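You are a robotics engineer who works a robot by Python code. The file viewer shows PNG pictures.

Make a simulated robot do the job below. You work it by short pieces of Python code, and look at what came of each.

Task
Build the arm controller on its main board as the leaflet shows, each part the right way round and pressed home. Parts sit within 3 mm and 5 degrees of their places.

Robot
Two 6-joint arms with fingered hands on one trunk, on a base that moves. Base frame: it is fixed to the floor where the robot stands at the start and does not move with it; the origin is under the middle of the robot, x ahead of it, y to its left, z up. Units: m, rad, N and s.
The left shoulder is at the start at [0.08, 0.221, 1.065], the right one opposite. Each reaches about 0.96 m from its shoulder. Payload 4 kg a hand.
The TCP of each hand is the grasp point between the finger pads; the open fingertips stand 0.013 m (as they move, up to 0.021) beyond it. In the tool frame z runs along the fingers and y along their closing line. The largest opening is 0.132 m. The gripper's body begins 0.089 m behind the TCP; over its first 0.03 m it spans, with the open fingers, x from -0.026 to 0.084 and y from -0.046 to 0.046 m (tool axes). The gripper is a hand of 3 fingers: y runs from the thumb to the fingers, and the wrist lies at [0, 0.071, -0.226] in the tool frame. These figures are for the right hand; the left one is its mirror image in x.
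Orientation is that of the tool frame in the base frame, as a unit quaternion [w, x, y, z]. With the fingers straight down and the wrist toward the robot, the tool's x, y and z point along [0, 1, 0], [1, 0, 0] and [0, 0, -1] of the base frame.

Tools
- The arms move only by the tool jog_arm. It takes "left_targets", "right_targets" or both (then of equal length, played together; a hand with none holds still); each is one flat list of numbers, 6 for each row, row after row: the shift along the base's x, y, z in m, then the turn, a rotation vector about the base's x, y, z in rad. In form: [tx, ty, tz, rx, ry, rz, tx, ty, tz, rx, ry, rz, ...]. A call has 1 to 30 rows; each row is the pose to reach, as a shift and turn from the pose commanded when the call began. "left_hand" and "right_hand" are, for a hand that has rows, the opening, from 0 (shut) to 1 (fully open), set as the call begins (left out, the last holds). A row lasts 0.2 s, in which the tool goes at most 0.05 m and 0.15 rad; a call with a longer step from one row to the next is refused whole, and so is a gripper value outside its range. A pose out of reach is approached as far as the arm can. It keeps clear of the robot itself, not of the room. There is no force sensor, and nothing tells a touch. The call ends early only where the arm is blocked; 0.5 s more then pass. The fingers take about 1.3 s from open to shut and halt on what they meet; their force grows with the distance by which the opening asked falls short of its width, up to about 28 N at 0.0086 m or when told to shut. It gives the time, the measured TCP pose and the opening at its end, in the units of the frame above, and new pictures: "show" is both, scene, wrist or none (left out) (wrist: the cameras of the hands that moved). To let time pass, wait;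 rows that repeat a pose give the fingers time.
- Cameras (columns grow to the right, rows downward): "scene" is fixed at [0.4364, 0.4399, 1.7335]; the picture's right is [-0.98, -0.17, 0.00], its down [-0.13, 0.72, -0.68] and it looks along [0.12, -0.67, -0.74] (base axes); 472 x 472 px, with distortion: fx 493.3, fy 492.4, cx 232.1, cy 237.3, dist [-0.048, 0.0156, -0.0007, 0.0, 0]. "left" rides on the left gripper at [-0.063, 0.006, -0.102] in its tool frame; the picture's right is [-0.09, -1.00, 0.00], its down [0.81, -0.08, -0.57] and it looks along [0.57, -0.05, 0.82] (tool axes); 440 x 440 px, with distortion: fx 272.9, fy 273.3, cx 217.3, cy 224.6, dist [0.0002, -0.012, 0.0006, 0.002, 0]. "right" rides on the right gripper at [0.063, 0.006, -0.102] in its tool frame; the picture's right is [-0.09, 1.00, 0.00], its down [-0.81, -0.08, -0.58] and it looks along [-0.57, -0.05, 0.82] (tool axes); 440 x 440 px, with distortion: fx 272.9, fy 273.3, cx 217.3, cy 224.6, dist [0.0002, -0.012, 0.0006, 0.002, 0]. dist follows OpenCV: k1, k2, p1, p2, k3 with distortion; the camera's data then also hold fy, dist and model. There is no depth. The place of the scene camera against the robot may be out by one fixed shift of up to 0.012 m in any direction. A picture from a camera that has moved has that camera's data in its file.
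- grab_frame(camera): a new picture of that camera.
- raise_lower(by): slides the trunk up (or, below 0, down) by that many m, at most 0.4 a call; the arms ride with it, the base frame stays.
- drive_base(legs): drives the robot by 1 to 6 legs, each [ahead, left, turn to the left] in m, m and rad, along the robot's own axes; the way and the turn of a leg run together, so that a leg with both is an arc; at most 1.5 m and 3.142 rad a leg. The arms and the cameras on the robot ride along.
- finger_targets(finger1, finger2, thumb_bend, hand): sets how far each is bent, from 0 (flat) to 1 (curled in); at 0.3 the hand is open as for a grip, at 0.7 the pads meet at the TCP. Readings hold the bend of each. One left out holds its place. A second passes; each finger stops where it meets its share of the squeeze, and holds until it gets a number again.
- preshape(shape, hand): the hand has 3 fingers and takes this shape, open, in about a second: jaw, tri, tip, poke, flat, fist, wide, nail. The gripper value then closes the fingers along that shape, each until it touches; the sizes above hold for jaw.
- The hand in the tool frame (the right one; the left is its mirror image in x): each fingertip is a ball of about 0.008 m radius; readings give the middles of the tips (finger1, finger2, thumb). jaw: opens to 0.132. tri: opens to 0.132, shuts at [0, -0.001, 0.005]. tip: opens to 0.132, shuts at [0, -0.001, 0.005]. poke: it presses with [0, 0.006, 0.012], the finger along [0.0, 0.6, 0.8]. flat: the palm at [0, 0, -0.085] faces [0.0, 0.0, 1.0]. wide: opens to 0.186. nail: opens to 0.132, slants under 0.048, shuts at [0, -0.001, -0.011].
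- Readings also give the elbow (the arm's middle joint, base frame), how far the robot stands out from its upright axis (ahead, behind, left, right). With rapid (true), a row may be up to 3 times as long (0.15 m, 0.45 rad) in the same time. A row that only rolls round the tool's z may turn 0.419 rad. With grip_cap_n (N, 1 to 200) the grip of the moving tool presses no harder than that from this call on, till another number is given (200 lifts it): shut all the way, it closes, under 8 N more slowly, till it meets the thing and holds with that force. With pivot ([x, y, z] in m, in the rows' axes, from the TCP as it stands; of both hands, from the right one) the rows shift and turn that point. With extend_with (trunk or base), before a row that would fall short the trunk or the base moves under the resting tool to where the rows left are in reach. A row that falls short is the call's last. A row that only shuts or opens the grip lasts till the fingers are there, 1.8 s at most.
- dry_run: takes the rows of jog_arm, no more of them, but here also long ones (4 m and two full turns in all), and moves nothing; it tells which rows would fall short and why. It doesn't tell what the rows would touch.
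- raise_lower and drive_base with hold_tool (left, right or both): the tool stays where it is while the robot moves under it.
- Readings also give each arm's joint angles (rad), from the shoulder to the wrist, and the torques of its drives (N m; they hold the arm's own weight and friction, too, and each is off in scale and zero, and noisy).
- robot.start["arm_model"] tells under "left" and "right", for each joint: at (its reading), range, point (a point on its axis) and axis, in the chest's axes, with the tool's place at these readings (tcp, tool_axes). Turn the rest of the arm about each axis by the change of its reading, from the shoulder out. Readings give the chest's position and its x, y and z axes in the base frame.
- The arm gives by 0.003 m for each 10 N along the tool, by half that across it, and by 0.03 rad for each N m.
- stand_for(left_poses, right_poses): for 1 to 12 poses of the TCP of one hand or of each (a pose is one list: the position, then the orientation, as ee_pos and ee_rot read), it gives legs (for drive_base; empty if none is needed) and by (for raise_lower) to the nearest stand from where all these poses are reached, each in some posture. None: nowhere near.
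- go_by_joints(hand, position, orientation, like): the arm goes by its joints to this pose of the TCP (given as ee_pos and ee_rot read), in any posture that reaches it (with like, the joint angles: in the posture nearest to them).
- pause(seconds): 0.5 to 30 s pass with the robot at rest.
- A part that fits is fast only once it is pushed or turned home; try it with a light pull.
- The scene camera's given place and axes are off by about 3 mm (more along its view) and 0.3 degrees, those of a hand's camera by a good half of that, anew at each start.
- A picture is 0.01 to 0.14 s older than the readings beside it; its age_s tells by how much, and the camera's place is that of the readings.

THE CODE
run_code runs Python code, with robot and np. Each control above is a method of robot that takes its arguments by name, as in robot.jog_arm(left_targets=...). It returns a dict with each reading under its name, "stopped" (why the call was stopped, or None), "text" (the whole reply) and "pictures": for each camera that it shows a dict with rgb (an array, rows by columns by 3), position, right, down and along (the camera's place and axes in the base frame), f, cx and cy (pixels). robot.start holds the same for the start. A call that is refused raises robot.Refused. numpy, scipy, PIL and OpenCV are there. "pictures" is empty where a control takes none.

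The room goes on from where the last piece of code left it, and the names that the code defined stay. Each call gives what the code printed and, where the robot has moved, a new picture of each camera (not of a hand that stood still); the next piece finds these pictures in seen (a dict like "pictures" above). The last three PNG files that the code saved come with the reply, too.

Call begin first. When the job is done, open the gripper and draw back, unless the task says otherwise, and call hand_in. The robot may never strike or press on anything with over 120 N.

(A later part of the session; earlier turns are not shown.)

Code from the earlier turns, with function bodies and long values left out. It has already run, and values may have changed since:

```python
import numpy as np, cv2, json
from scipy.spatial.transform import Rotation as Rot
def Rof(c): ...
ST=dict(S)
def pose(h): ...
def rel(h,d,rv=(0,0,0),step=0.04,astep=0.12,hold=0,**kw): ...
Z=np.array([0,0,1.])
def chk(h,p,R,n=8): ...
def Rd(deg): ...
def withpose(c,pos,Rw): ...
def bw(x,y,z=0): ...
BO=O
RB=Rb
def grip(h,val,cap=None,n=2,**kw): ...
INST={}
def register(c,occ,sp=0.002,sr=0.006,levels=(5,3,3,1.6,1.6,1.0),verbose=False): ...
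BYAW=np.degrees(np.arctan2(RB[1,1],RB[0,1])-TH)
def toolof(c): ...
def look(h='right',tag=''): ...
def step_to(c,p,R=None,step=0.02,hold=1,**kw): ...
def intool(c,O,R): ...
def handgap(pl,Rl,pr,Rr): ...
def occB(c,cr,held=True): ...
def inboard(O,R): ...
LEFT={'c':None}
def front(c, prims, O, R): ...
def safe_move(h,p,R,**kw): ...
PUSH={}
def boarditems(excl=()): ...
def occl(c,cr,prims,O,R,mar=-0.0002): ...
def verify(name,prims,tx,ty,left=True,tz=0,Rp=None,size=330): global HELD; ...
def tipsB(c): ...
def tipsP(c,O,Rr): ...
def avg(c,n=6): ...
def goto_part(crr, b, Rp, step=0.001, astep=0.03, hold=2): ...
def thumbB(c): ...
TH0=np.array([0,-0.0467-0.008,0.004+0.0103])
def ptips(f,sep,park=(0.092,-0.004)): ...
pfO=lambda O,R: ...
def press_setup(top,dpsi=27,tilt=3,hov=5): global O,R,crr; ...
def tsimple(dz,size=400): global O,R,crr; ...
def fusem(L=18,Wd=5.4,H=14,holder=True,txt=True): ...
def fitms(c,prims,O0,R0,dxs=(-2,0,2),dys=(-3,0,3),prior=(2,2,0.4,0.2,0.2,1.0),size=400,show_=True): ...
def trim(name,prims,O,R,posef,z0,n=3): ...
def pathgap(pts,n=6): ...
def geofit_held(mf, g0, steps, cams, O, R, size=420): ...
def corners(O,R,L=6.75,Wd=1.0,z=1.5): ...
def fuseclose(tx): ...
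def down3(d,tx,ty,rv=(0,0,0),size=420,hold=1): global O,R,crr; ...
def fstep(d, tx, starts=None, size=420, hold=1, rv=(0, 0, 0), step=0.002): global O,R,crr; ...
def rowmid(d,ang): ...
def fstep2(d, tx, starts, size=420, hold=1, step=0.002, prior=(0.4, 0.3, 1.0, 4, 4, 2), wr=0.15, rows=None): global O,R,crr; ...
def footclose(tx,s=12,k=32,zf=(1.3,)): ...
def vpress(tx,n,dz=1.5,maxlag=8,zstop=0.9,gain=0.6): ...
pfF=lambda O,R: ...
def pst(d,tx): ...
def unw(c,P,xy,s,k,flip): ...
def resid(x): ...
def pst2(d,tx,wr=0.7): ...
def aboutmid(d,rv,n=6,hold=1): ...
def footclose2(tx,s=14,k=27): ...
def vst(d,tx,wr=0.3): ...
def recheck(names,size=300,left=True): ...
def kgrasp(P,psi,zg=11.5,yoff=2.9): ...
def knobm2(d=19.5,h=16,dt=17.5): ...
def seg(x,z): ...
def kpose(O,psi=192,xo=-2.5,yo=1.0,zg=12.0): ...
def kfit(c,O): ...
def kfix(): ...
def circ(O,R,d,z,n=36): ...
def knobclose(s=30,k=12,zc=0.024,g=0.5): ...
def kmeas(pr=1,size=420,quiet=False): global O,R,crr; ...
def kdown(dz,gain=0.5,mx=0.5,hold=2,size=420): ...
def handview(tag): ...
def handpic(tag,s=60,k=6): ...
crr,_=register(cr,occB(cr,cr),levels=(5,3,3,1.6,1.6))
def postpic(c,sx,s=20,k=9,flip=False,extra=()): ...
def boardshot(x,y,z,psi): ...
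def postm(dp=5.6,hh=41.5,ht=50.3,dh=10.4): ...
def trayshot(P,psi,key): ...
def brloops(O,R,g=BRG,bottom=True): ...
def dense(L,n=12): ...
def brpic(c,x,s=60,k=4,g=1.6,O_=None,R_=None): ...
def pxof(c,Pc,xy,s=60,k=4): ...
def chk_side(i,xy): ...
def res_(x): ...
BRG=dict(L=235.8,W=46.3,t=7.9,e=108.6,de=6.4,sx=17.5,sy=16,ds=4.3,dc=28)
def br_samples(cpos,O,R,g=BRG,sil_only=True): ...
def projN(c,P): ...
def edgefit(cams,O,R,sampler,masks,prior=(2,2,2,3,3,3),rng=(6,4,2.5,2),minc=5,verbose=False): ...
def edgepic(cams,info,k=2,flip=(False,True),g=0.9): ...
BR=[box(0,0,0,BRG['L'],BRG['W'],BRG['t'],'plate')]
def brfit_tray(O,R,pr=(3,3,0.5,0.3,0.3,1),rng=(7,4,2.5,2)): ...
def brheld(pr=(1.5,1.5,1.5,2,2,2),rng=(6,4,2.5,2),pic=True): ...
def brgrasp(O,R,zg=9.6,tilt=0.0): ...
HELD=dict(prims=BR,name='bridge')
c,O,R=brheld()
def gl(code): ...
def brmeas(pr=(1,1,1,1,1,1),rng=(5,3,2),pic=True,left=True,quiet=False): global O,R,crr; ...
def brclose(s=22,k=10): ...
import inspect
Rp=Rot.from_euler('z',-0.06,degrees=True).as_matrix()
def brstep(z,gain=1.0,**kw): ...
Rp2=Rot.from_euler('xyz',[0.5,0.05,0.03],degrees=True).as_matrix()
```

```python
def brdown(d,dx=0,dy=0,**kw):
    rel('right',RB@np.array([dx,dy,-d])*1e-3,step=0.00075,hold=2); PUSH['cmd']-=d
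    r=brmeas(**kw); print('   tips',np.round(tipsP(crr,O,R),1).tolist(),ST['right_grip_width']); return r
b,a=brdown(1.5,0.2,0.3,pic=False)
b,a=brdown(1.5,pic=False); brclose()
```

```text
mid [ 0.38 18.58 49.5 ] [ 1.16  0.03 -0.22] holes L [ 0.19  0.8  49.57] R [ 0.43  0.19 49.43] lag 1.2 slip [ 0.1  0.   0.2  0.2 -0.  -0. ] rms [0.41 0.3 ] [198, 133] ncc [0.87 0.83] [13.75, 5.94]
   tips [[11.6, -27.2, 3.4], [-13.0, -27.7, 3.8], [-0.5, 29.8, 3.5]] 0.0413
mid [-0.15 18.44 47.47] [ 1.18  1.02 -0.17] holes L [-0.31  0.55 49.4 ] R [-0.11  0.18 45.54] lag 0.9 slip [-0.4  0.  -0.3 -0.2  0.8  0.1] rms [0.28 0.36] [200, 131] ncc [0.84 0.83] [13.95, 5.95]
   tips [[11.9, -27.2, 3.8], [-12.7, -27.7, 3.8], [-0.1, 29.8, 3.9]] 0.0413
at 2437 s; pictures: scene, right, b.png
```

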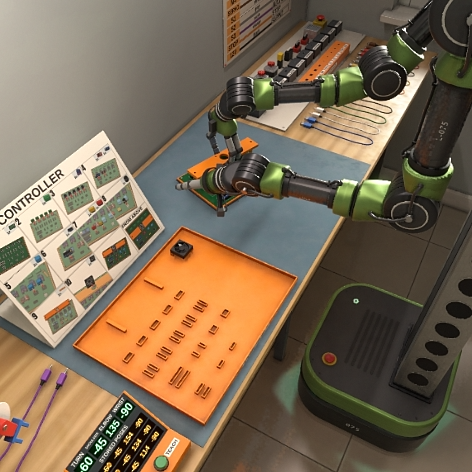

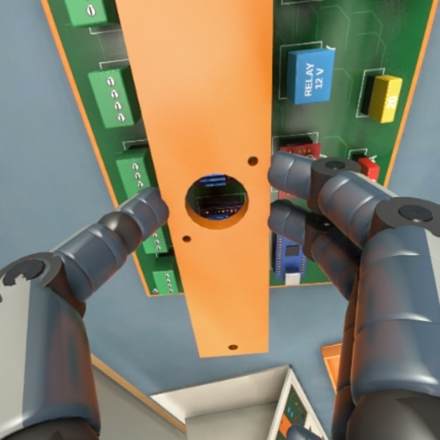

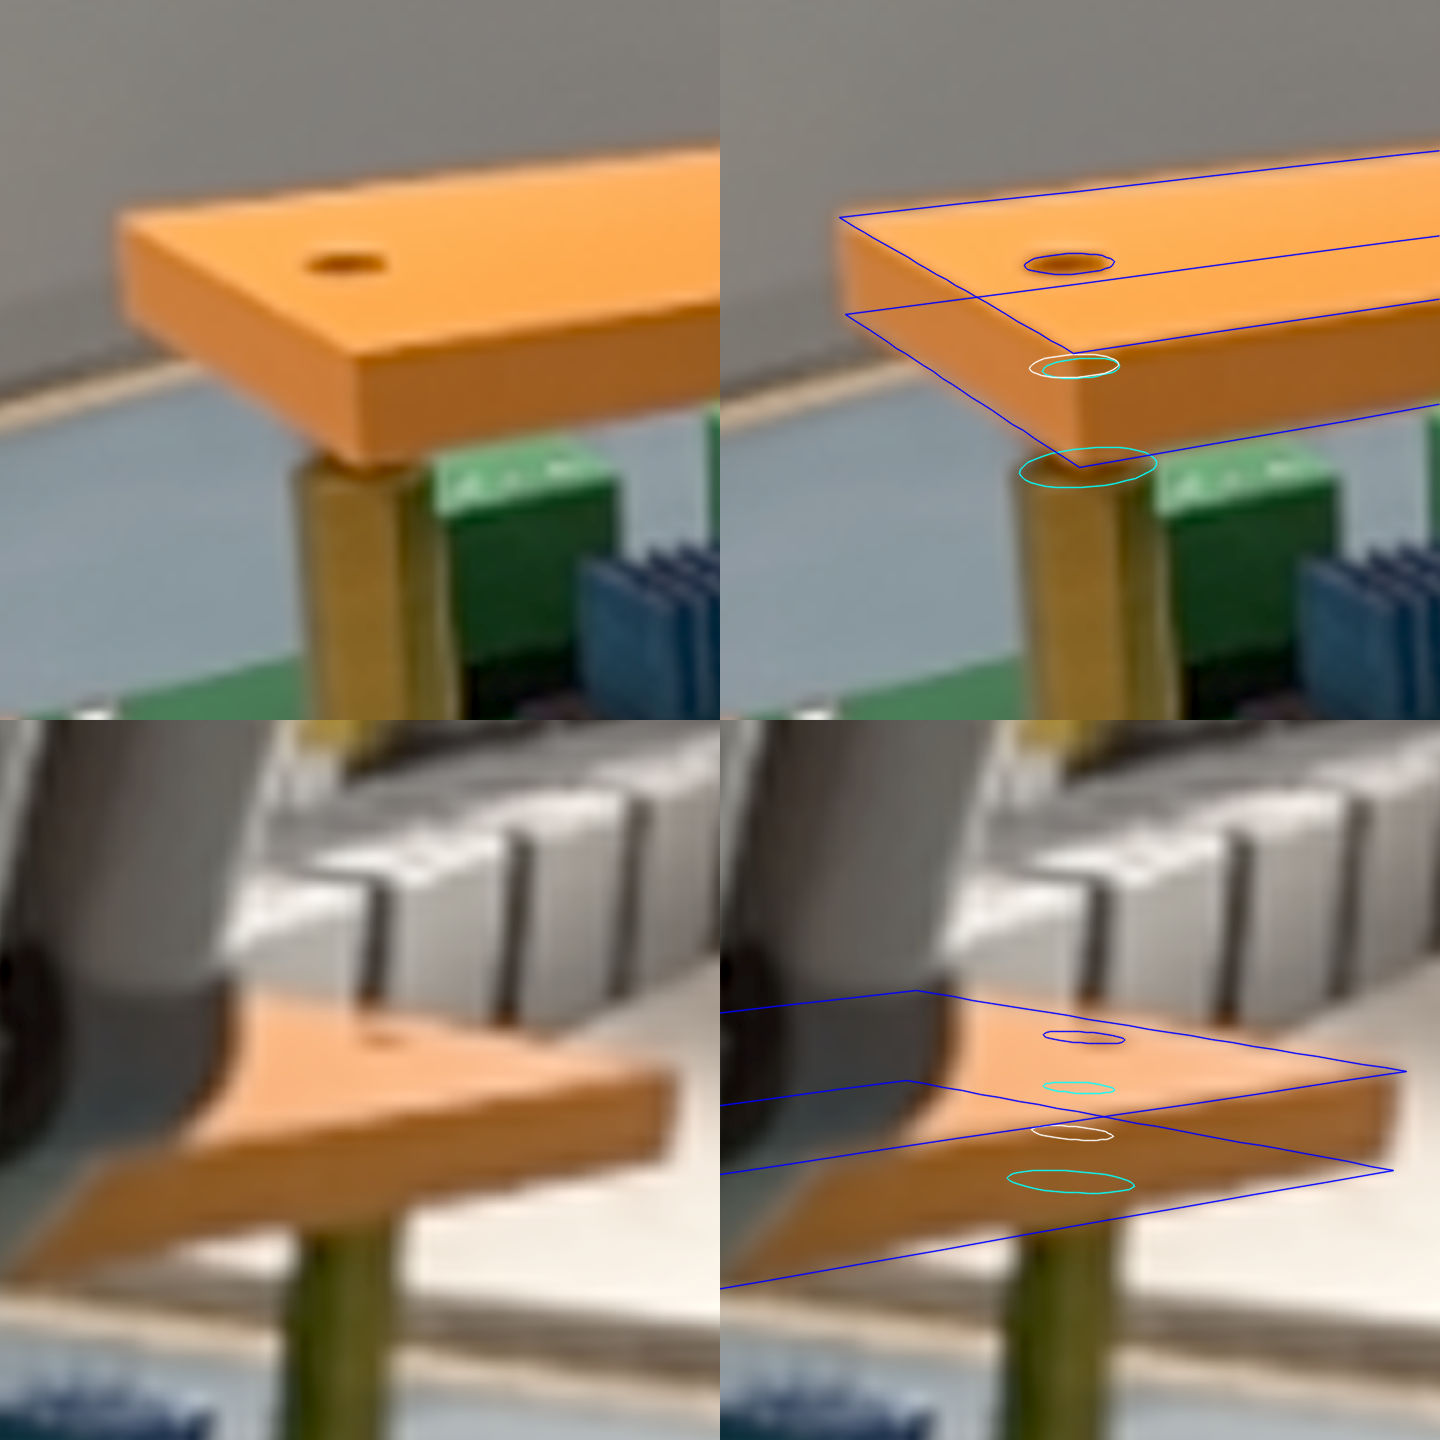

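```python
def brswing(dyL,dx=0,dz=0,**kw):
    th=-dyL/217.0   # left hole moves by dyL, right one stays
    rel('right',RB@np.array([dx,dyL/2,dz])*1e-3,rv=Z*th,step=0.0003,hold=2); PUSH['cmd']+=dz
    r=brmeas(**kw); print('   tips',np.round(tipsP(crr,O,R),1).tolist(),ST['right_grip_width']); return r
b,a=brswing(-0.7,0.2,pic=False)
```

```text
mid [ 0.22 18.04 47.52] [ 1.31  0.26 -0.17] holes L [ 0.03  0.16 48.02] R [ 0.27 -0.24 47.02] lag 1.1 slip [-0.1  0.1 -0.1  0.1 -0.8 -0. ] rms [0.26 0.3 ] [199, 132] ncc [0.84 0.83] [13.37, 5.86]
   tips [[12.0, -27.3, 3.9], [-12.6, -27.8, 4.2], [0.1, 29.8, 3.9]] 0.0413
at 2438 s; pictures: scene
```

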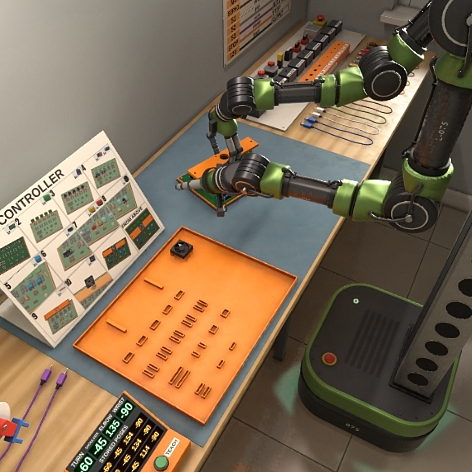

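```python
for i in range(3):
    b,a=brdown(1.5,pic=False)
    if PUSH['lag']>3 or abs(a[1])>1.5: break
brclose()
```

```text
mid [ 0.25 17.95 46.18] [ 1.48  0.21 -0.19] holes L [ 0.07  0.11 46.57] R [ 0.31 -0.36 45.78] lag 1.3 slip [ 0.1  0.  -0.   0.1 -0.  -0. ] rms [0.27 0.34] [196, 132] ncc [0.86 0.82] [14.54, 5.95]
   tips [[11.9, -27.3, 3.9], [-12.7, -27.8, 4.3], [-0.0, 29.8, 3.9]] 0.0413
mid [ 0.25 17.98 45.03] [ 1.37  0.1  -0.2 ] holes L [ 0.07  0.15 45.22] R [ 0.3  -0.35 44.83] lag 1.3 slip [ 0.4 -0.   0.4 -0.   0.  -0. ] rms [0.39 0.33] [196, 130] ncc [0.83 0.83] [14.08, 6.16]
   tips [[11.6, -27.2, 3.6], [-13.0, -27.7, 3.9], [-0.4, 29.8, 3.5]] 0.0413
mid [ 0.08 18.01 42.77] [ 1.13  0.13 -0.18] holes L [-0.11  0.14 43.01] R [ 0.13 -0.29 42.53] lag 0.5 slip [ 0.1  0.   0.  -0.2 -0.   0. ] rms [0.45 0.45] [198, 130] ncc [0.8  0.83] [13.57, 6.11]
   tips [[11.5, -27.3, 3.4], [-13.1, -27.8, 3.8], [-0.5, 29.8, 3.6]] 0.0413
at 2440 s; pictures: scene, right, b.png
```

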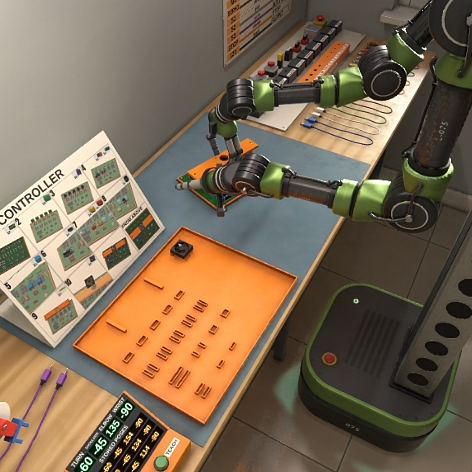

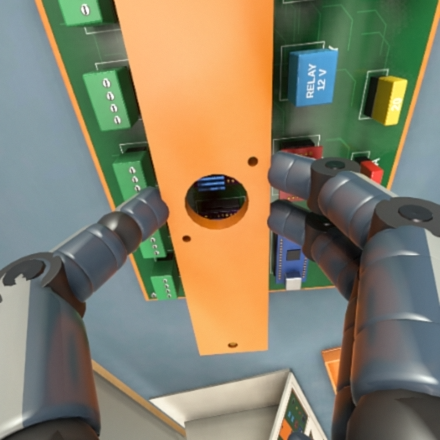

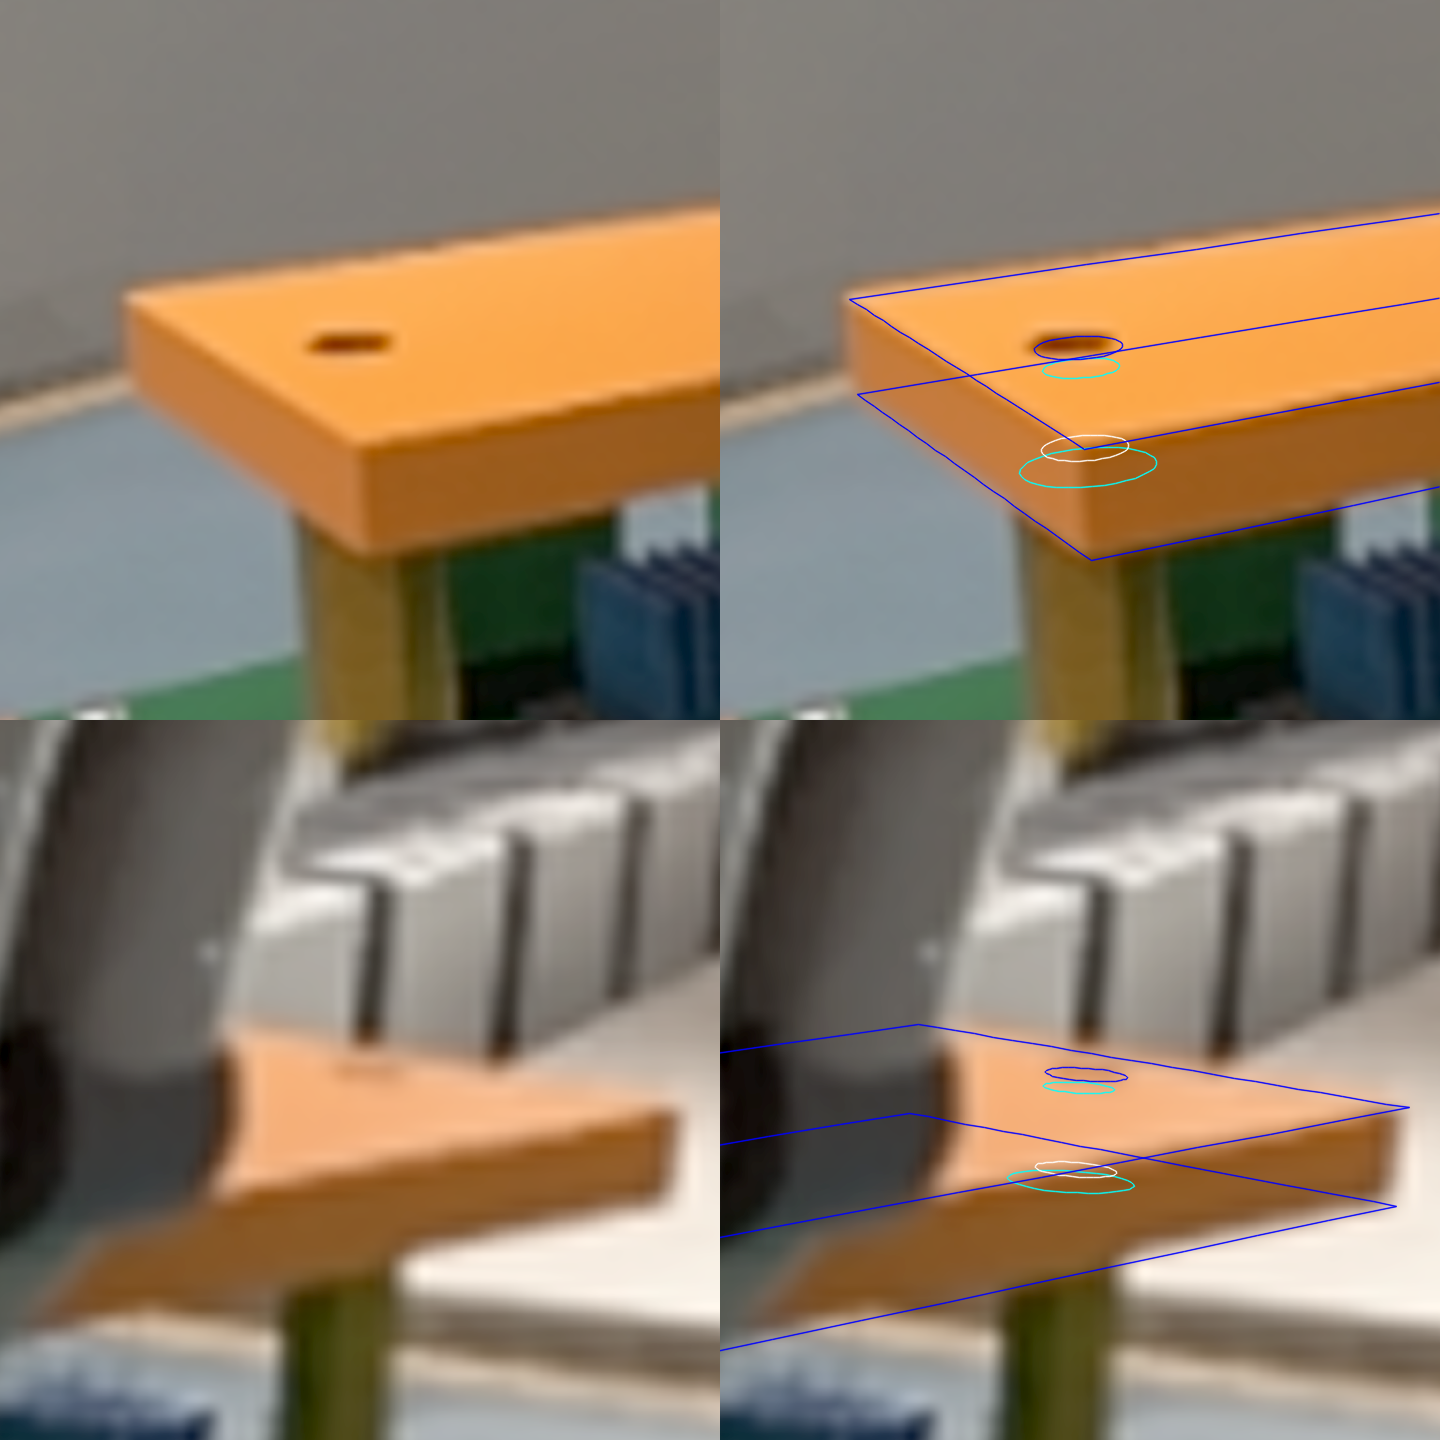

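```python
for i in range(4):
    b,a=brdown(1.0,pic=False)
    if PUSH['lag']>3 or abs(a[1])>1.5: break
brclose()
```

```text
mid [ 0.49 17.67 42.02] [ 1.28  0.01 -0.07] holes L [ 0.3  -0.4  42.04] R [ 0.54 -0.42 42.01] lag 0.7 slip [-0.   0.1 -0.   0.1 -0.1  0.1] rms [0.47 0.38] [189, 128] ncc [0.79 0.83] [14.3, 5.99]
   tips [[11.6, -27.4, 4.0], [-13.1, -27.9, 3.8], [-0.5, 29.6, 3.5]] 0.0414
mid [ 0.35 18.25 41.85] [ 0.46  0.05 -0.05] holes L [ 0.17  0.15 41.95] R [ 0.41  0.19 41.75] lag 1.3 slip [ 0.1  0.6  0.2 -0.8  0.   0. ] rms [0.41 0.54] [186, 126] ncc [0.8  0.83] [13.82, 5.5]
   tips [[11.4, -27.7, 3.7], [-13.4, -27.5, 2.6], [-0.3, 30.3, 3.8]] 0.0418
mid [ 0.04 18.29 41.95] [ 0.6   0.12 -0.05] holes L [-0.15  0.19 42.18] R [ 0.09  0.24 41.73] lag 2.6 slip [-0.4  0.  -0.2  0.  -0.   0. ] rms [0.26 0.22] [198, 127] ncc [0.86 0.83] [13.52, 5.75]
   tips [[11.8, -27.8, 3.8], [-12.2, -28.1, 4.7], [0.1, 30.3, 4.0]] 0.0419
mid [-0.08 18.01 42.04] [ 0.27  0.08 -0.06] holes L [-0.27 -0.08 42.19] R [-0.03 -0.06 41.89] lag 3.4 slip [ 0.1 -0.1  0.3 -0.3  0.  -0. ] rms [0.29 0.26] [186, 126] ncc [0.85 0.83] [12.67, 5.19]
   tips [[11.7, -27.7, 3.4], [-12.3, -28.1, 4.2], [0.0, 30.3, 3.8]] 0.0419
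at 2444 s; pictures: scene, b.png
```

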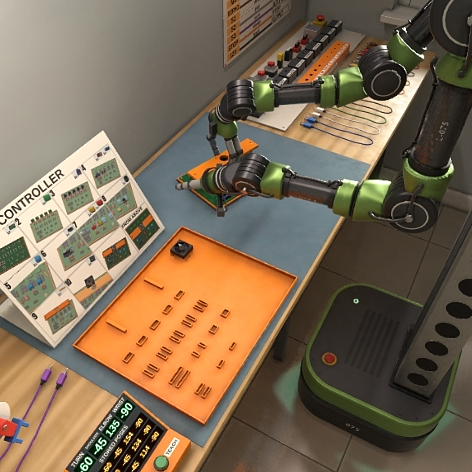

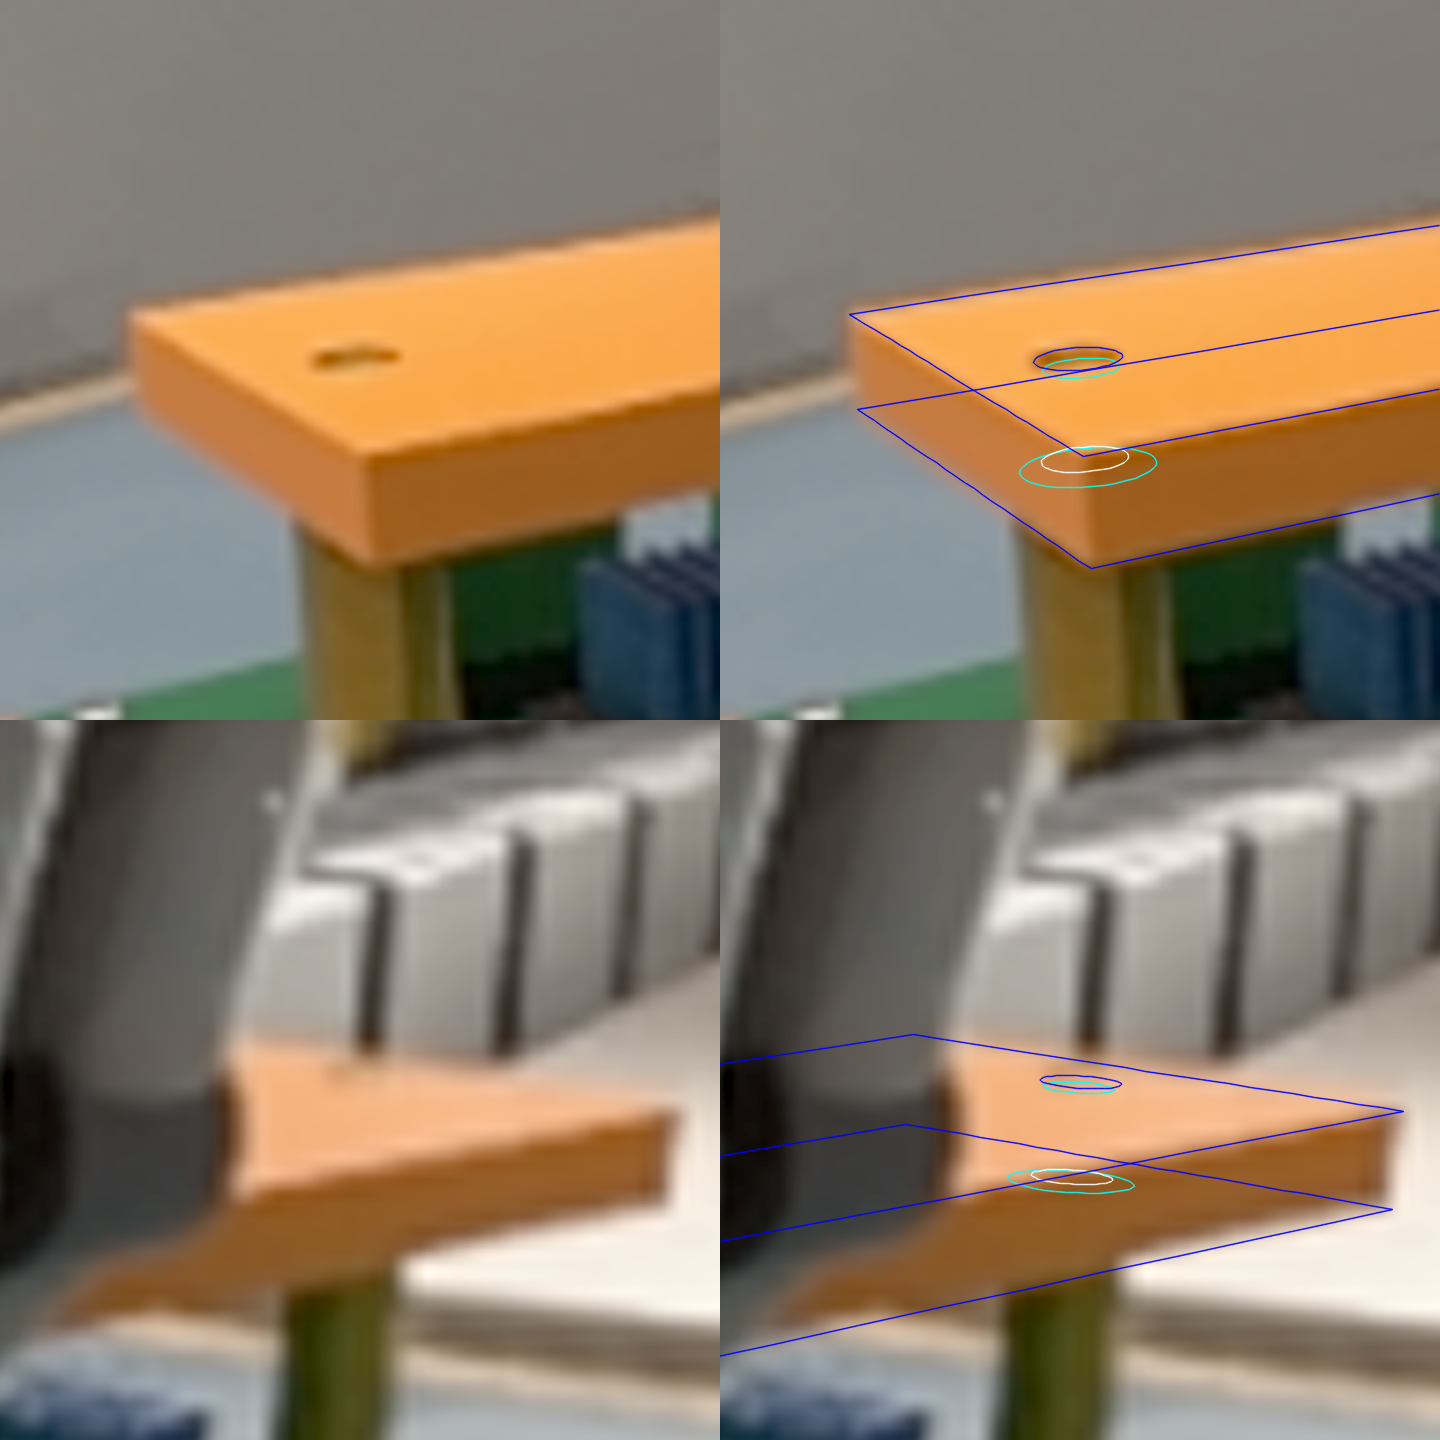

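```python
b,a=brdown(-2.0,pic=False)
for w in (0.046,0.052,0.066):
    grip('right',w/0.132,n=3); 
b,a=brmeas(pic=False); print(np.round(tipsP(crr,O,R),1).tolist(),ST['right_grip_width'])
```

```text
mid [-0.09 18.01 42.04] [ 0.26  0.1  -0.05] holes L [-0.28 -0.1  42.23] R [-0.04 -0.04 41.85] lag 1.5 slip [-0.1 -0.1 -0.1  0.1 -0.  -0. ] rms [0.24 0.25] [199, 125] ncc [0.85 0.83] [12.93, 5.44]
   tips [[11.8, -27.6, 3.5], [-12.2, -28.0, 4.4], [0.1, 30.4, 3.9]] 0.0419
mid [-0.07 18.12 42.02] [ 0.42  0.13 -0.05] holes L [-0.26  0.01 42.26] R [-0.02  0.08 41.78] lag 0.8 slip [-0.2 -0.6  0.6  0.1  0.1  0. ] rms [0.28 0.2 ] [201, 134] ncc [0.85 0.83] [13.37, 5.95]
[[11.6, -39.4, 2.8], [-12.5, -39.9, 3.4], [0.1, 43.1, 3.1]] 0.0658
at 2449 s; pictures: scene, right
```

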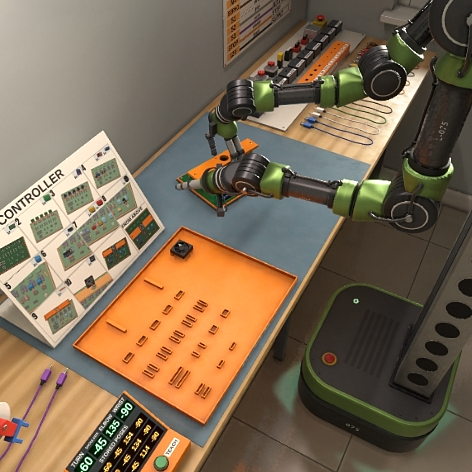

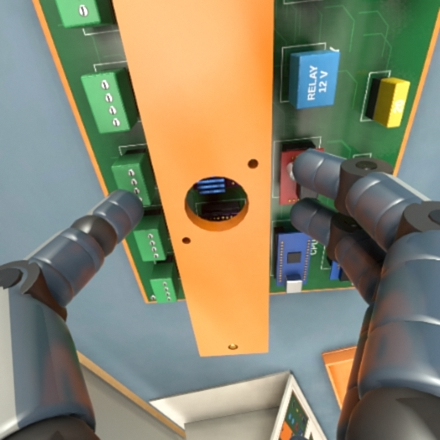

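```python
Ob,Rb=O.copy(),R.copy()
print(type(INST), {k:(type(v),len(v)) for k,v in list(INST.items())[:2]})
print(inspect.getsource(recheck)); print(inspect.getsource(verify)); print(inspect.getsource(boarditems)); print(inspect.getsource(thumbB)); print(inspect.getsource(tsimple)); print(TH0)
rel('right',Z*0.035,step=0.01,hold=1)
for sx in (1,-1):
  for dpsi in (0,27,-27):
    top=bw(sx*0.101,0.0181,0.050)
    Rt=Rd(BYAW+180+dpsi)@Rot.from_rotvec([np.radians(3),0,0]).as_matrix(); pt=top-Rt@TH0
    print(sx,dpsi,chk('right',pt,Rt)[0],handgap(*pose('left'),pt-Z*0.008,Rt))
```

```text
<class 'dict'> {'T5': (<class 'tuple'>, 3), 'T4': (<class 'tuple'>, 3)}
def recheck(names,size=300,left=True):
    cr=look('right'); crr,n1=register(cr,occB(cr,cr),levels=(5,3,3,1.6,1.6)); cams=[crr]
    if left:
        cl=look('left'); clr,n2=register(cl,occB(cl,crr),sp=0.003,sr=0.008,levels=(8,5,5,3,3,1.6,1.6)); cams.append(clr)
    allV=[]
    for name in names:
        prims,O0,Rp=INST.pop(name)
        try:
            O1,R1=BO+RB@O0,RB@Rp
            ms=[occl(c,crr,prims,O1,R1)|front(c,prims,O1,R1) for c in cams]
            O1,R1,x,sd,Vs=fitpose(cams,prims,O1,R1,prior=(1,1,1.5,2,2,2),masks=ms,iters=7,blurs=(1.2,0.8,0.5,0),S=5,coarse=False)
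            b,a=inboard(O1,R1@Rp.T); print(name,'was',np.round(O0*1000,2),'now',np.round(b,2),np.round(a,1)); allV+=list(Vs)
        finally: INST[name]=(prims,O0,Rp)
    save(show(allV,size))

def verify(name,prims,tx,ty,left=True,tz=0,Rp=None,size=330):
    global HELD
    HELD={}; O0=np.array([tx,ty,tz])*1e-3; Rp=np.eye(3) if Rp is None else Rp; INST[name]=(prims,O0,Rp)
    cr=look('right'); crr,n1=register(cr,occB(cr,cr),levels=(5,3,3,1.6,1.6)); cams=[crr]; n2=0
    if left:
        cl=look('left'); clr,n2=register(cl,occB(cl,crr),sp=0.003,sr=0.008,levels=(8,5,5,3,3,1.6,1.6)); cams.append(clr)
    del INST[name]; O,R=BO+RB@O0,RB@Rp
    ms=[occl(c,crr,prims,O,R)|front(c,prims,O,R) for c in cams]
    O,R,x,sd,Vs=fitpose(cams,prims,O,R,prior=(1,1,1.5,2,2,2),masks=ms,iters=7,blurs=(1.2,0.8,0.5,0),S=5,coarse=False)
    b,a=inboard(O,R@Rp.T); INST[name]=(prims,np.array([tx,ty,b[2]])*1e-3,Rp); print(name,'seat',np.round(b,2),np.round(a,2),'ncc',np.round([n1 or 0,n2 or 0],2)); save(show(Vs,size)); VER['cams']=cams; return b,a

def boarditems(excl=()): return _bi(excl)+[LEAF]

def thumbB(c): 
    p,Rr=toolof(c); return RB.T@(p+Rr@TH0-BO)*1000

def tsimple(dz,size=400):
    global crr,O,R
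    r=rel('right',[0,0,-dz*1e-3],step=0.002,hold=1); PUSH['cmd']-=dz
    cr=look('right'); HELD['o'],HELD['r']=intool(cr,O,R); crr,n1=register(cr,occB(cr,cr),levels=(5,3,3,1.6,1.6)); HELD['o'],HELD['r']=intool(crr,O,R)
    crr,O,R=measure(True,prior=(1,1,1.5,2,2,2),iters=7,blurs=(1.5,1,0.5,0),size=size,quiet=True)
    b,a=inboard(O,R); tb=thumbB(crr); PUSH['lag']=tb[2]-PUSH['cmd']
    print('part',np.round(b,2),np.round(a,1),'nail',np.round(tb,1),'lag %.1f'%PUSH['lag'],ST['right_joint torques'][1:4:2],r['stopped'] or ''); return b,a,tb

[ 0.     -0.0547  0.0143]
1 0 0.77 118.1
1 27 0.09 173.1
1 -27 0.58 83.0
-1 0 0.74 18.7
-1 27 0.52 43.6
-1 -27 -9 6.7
at 2450 s; pictures: scene, right
```

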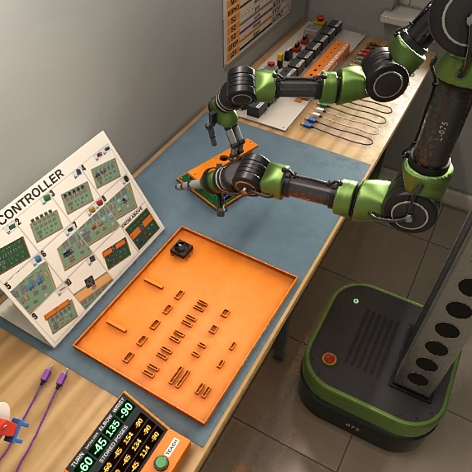

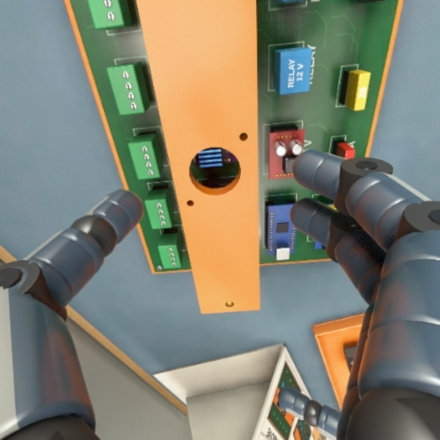

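```python
def brfree(**kw):
    global O,R
    cr=look('right'); c2,_=register(cr,occB(cr,cr),levels=(5,3,3,1.6,1.6)); HELD['o'],HELD['r']=intool(c2,O,R)
    r=brmeas(**kw); return r
TH1=TH0+np.array([0,0.0038,0])
def nailB(c):
    p,Rr=toolof(c); return RB.T@(p+Rr@TH1-BO)*1000
def press_at(top,dpsi=0,tilt=3,hov=4):
    global crr
    grip('right',0.075/0.132,cap=200,n=4)
    Rt=Rd(BYAW+180+dpsi)@Rot.from_rotvec([np.radians(tilt),0,0]).as_matrix(); pt=top-Rt@TH1
    print('press pose',chk('right',pt,Rt)[0],handgap(*pose('left'),pt-Z*0.008,Rt))
    assert handgap(*pose('left'),pt-Z*0.008,Rt)>10
    p,Rr=pose('right')
    if p[2]<pt[2]+0.015: safe_move('right',np.r_[p[:2],pt[2]+0.018],Rr)
    safe_move('right',np.r_[pt[:2],max(pose('right')[0][2],pt[2]+0.017)],Rt); safe_move('right',pt+Z*(hov+4)*1e-3,Rt,step=0.005,hold=1)
    cr=look('right'); crr,n1=register(cr,occB(cr,cr),levels=(5,3,3,1.6,1.6)); print('ncc',n1,np.round(nailB(crr),1)); step_to(crr,pt+Z*hov*1e-3,Rt,step=0.003,hold=2)
    cr=look('right'); crr,n1=register(cr,occB(cr,cr),levels=(5,3,3,1.6,1.6)); print('ncc',n1,np.round(nailB(crr),1))
    PUSH['cmd']=(RB.T@(toolof(crr)[0]-BO)*1000)[2]
press_at(bw(0.099,0.0181,0.050),0)
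b,a=brfree()
```

```text
press pose 0.77 118.6
ncc 0.5297192335128784 [98.5 18.1 56.2]
ncc 0.5359582304954529 [98.8 18.3 54.5]
mid [-0.01 17.82 42.2 ] [ 0.07  0.01 -0.02] holes L [-0.19 -0.35 42.21] R [ 0.05 -0.18 42.19] lag 0.3 slip [-0.3 -0.5 -0.  -0.2 -0.1  0. ] rms [0.33 0.27] [247, 188] ncc [0.76 0.83] [9.32, 5.53]
at 2455 s; pictures: scene, right, a.png
```

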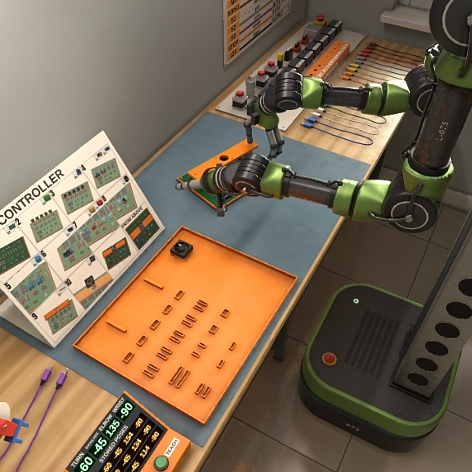

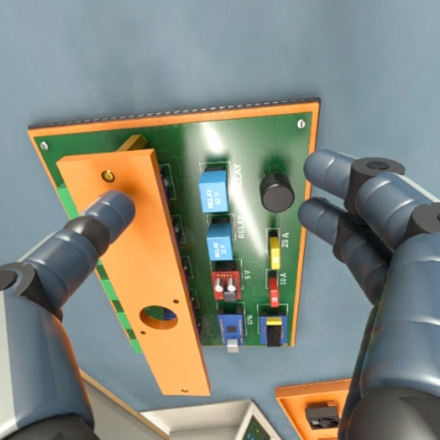

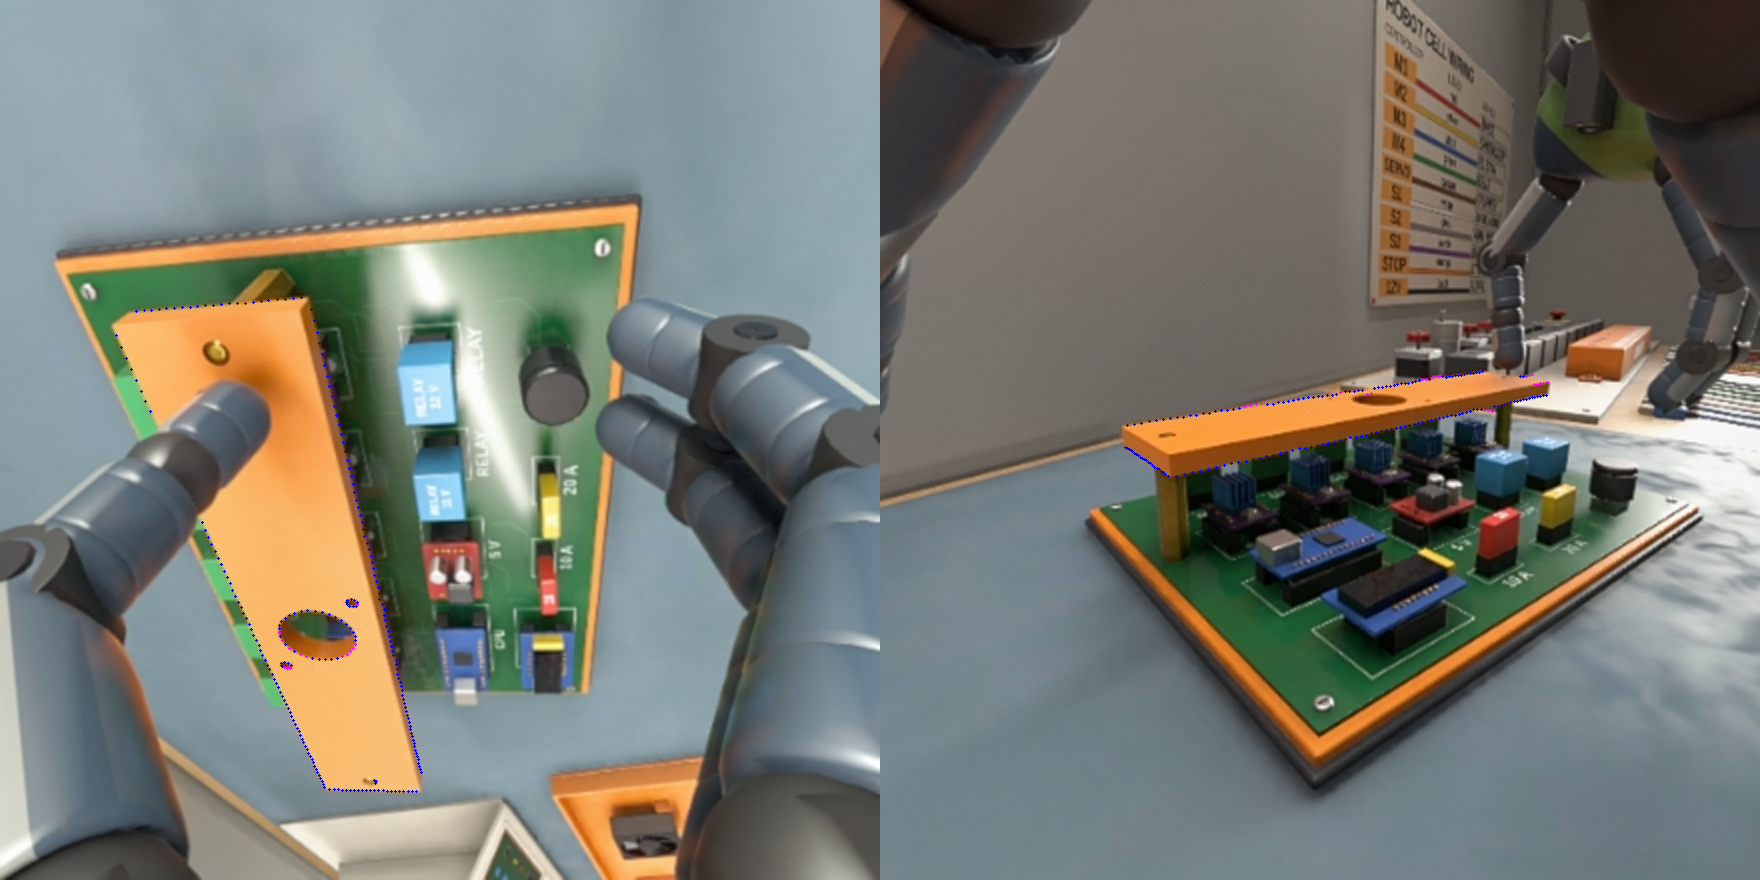

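```python
def bpress(dz,**kw):
    global crr
    rel('right',[0,0,-dz*1e-3],step=0.002,hold=1); PUSH['cmd']-=dz
    HELD['o'],HELD['r']=intool(crr,O,R)
    cr=look('right'); HELD['o'],HELD['r']=intool(cr,O,R)
    b,a=brfree(**kw); print('   nail',np.round(nailB(crr),1),'thumb',np.round(tipsB(crr)[2],1)); return b,a
for dz in (4.5,3,3,3):
    b,a=bpress(dz,pic=False)
    if abs(a[0])>2.5 or abs(nailB(crr)[1]-18)>4.5: print('stop'); break
```

```text
mid [ 0.06 17.93 42.19] [ 0.09 -0.03 -0.08] holes L [-0.13 -0.11 42.14] R [ 0.11 -0.19 42.24] lag 0.3 slip [ 0.1  0.1  0.1  0.1 -0.  -0.1] rms [0.33 0.27] [239, 185] ncc [0.75 0.83] [8.8, 5.99]
   nail [99.5 18.4 50. ] thumb [99.4 12.1 60. ]
mid [-0.06 17.82 42.25] [ 0.14  0.01 -0.03] holes L [-0.24 -0.33 42.27] R [-0.   -0.18 42.23] lag 1.7 slip [-0.1 -0.1  0.1  0.1  0.   0.1] rms [0.29 0.23] [241, 184] ncc [0.76 0.83] [7.15, 4.94]
   nail [99.4 18.9 48.8] thumb [99.3 12.4 58.7]
mid [ 0.02 17.83 42.22] [ 0.11  0.01 -0.04] holes L [-0.16 -0.3  42.25] R [ 0.08 -0.2  42.19] lag 4.1 slip [ 0.1 -0.  -0.  -0.   0.  -0. ] rms [0.32 0.27] [246, 184] ncc [0.75 0.83] [6.08, 3.55]
   nail [99.4 18.9 48.8] thumb [99.3 12.3 58.6]
mid [-0.02 17.89 42.1 ] [ 0.16  0.09 -0.02] holes L [-0.21 -0.27 42.26] R [ 0.03 -0.11 41.94] lag 6.6 slip [-0.   0.1 -0.1  0.   0.1  0. ] rms [0.38 0.27] [243, 184] ncc [0.76 0.83] [5.81, 2.15]
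   nail [99.4 18.5 48.7] thumb [99.3 11.9 58.5]
at 2458 s; pictures: scene, right
```

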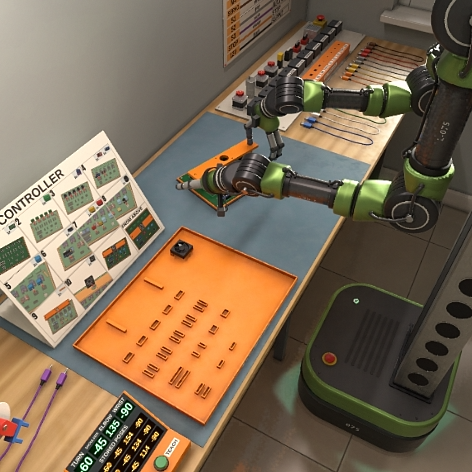

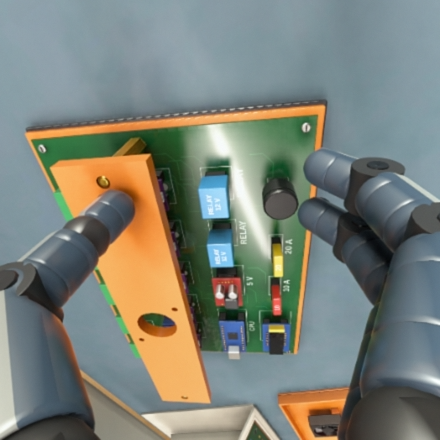

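```python
for dz in (3,3):
    b,a=bpress(dz,pic=False)
    if abs(a[0])>2.5 or abs(nailB(crr)[1]-18)>4.5: print('stop'); break
rel('right',Z*0.018,step=0.003,hold=1); rel('right',Z*0.02,step=0.01)
press_at(bw(-0.099,0.0181,0.050),20)
b,a=brfree()
```

```text
mid [-0.01 17.88 42.12] [0.07 0.09 0.01] holes L [-0.19 -0.34 42.29] R [ 0.05 -0.06 41.94] lag 9.0 slip [ 0.  -0.   0.  -0.1  0.   0. ] rms [0.37 0.32] [240, 185] ncc [0.78 0.83] [5.0, 1.28]
   nail [99.3 18.2 48.6] thumb [99.3 11.5 58.3]
mid [-0.09 17.86 42.08] [0.11 0.14 0.05] holes L [-0.27 -0.43 42.34] R [-0.03 -0.   41.82] lag 11.9 slip [-0.1 -0.  -0.   0.   0.   0. ] rms [0.32 0.29] [248, 184] ncc [0.76 0.83] [2.77, -0.13]
   nail [99.3 18.2 48.7] thumb [99.1 13.8 58.8]
press pose 0.7 44.3
ncc 0.6775644421577454 [-100.6   19.8   57.8]
ncc 0.6018689274787903 [-99.1  17.7  53.8]
mid [ 0.16 19.42 41.58] [0.54 0.1  0.07] holes L [-0.03  1.09 41.76] R [ 0.21  1.6  41.4 ] lag 0.1 slip [ 0.2  1.6 -0.6  0.4 -0.1  0. ] rms [1.44 0.21] [69, 116] ncc [0.9  0.81] [13.6, 5.9]
at 2468 s; pictures: scene, right, a.png
```

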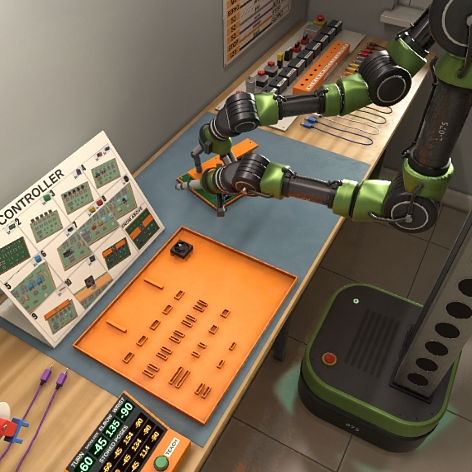

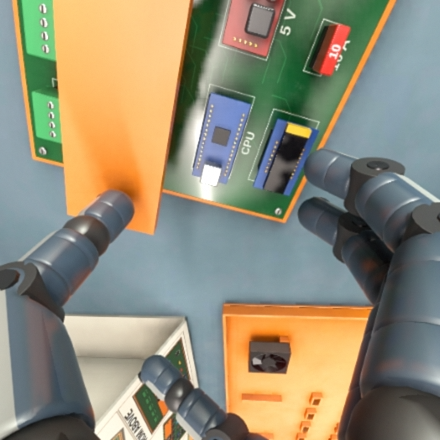

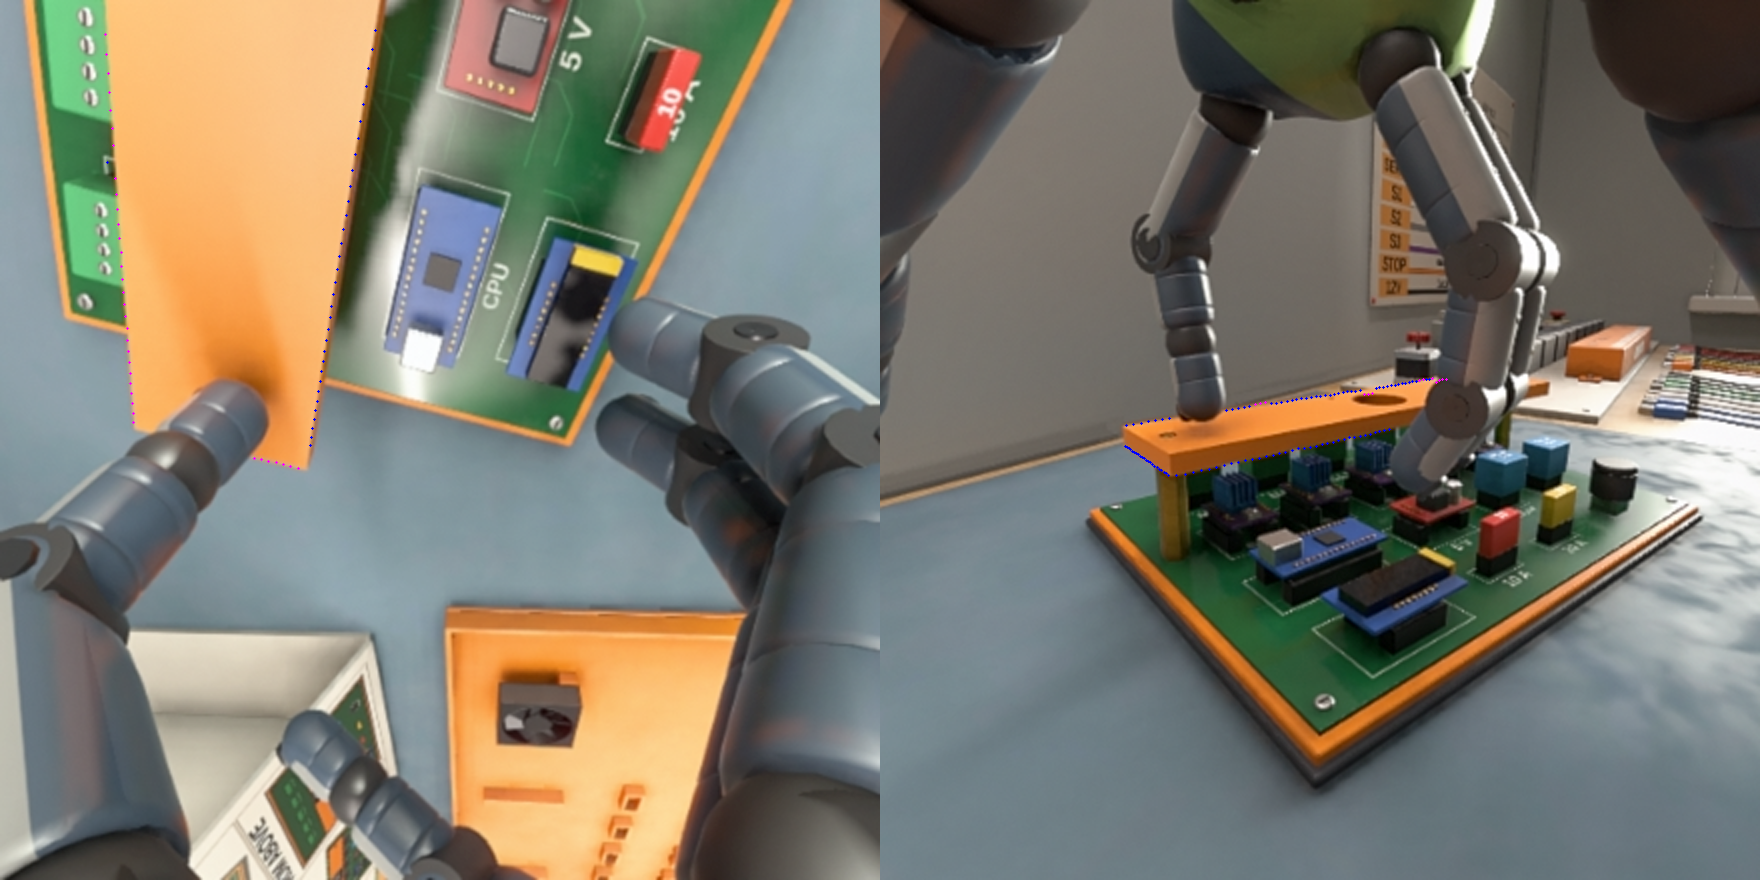

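```python
O,R=bw(0,0.01795,0.0421),RB@Rot.from_euler('xyz',[0.1,0.05,-0.03],degrees=True).as_matrix()
def lpress(dz):
    global O,R,crr
    rel('right',[0,0,-dz*1e-3],step=0.002,hold=1); PUSH['cmd']-=dz
    cr=look('right'); crr,n1=register(cr,occB(cr,cr),levels=(5,3,3,1.6,1.6))
    cl=avg(look('left'),2); cl=withpose(cl,LEFT['c']['position'],Rof(LEFT['c']).T)
    ms=[occl(cl,crr,BR,O,R)|front(cl,BR,O,R)]
    O1,R1,info=edgefit([cl],O,R,br_samples,ms,prior=(0.2,0.2,1,1,0.5,0.1),rng=(4,3,2),minc=4)
    b,a=inboard(O1,R1); H=[RB.T@(O1+R1@np.array([s*BRG['e'],0,0])*1e-3-BO)*1000 for s in (-1,1)]
    tz=(RB.T@(toolof(crr)[0]-BO)*1000)[2]
    print(np.round(b,2),np.round(a,2),'L z %.2f R z %.2f'%(H[0][2],H[1][2]),'lag %.1f'%(tz-PUSH['cmd']),'nail',np.round(nailB(crr),1),ST['right_joint torques'][1:4:2]); HELD['cams']=[crr,cl]; return b,a
for dz in (4,3,3,3,3,2):
    b,a=lpress(dz)
    if abs(a[0])>2.5 or abs(nailB(crr)[1]-18)>5: print('stop'); break
brclose()
```

```text
[-0.02 17.94 42.09] [ 0.41 -0.   -0.01] L z 42.08 R z 42.09 lag 0.7 nail [-99.4  17.9  50.4] [14.18, 5.51]
[-0.52 17.97 42.02] [ 0.38 -0.08 -0.03] L z 41.87 R z 42.17 lag 2.2 nail [-99.2  18.   49.5] [11.83, 4.4]
[-0.52 17.99 41.81] [ 0.34 -0.12 -0.05] L z 41.59 R z 42.03 lag 4.6 nail [-99.4  18.2  49.2] [10.38, 3.33]
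[-0.8  17.97 41.83] [ 0.3  -0.13 -0.04] L z 41.59 R z 42.06 lag 6.5 nail [-99.6  19.   48.6] [8.88, 2.27]
[-1.17 17.96 41.57] [ 0.22 -0.16 -0.04] L z 41.27 R z 41.87 lag 9.7 nail [-99.6  18.9  49.3] [6.57, 1.14]
[-1.67 17.96 41.29] [ 0.15 -0.16 -0.05] L z 40.98 R z 41.60 lag 11.4 nail [-99.5  18.5  49.2] [6.28, 0.15]
at 2473 s; pictures: scene, right, b.png
```

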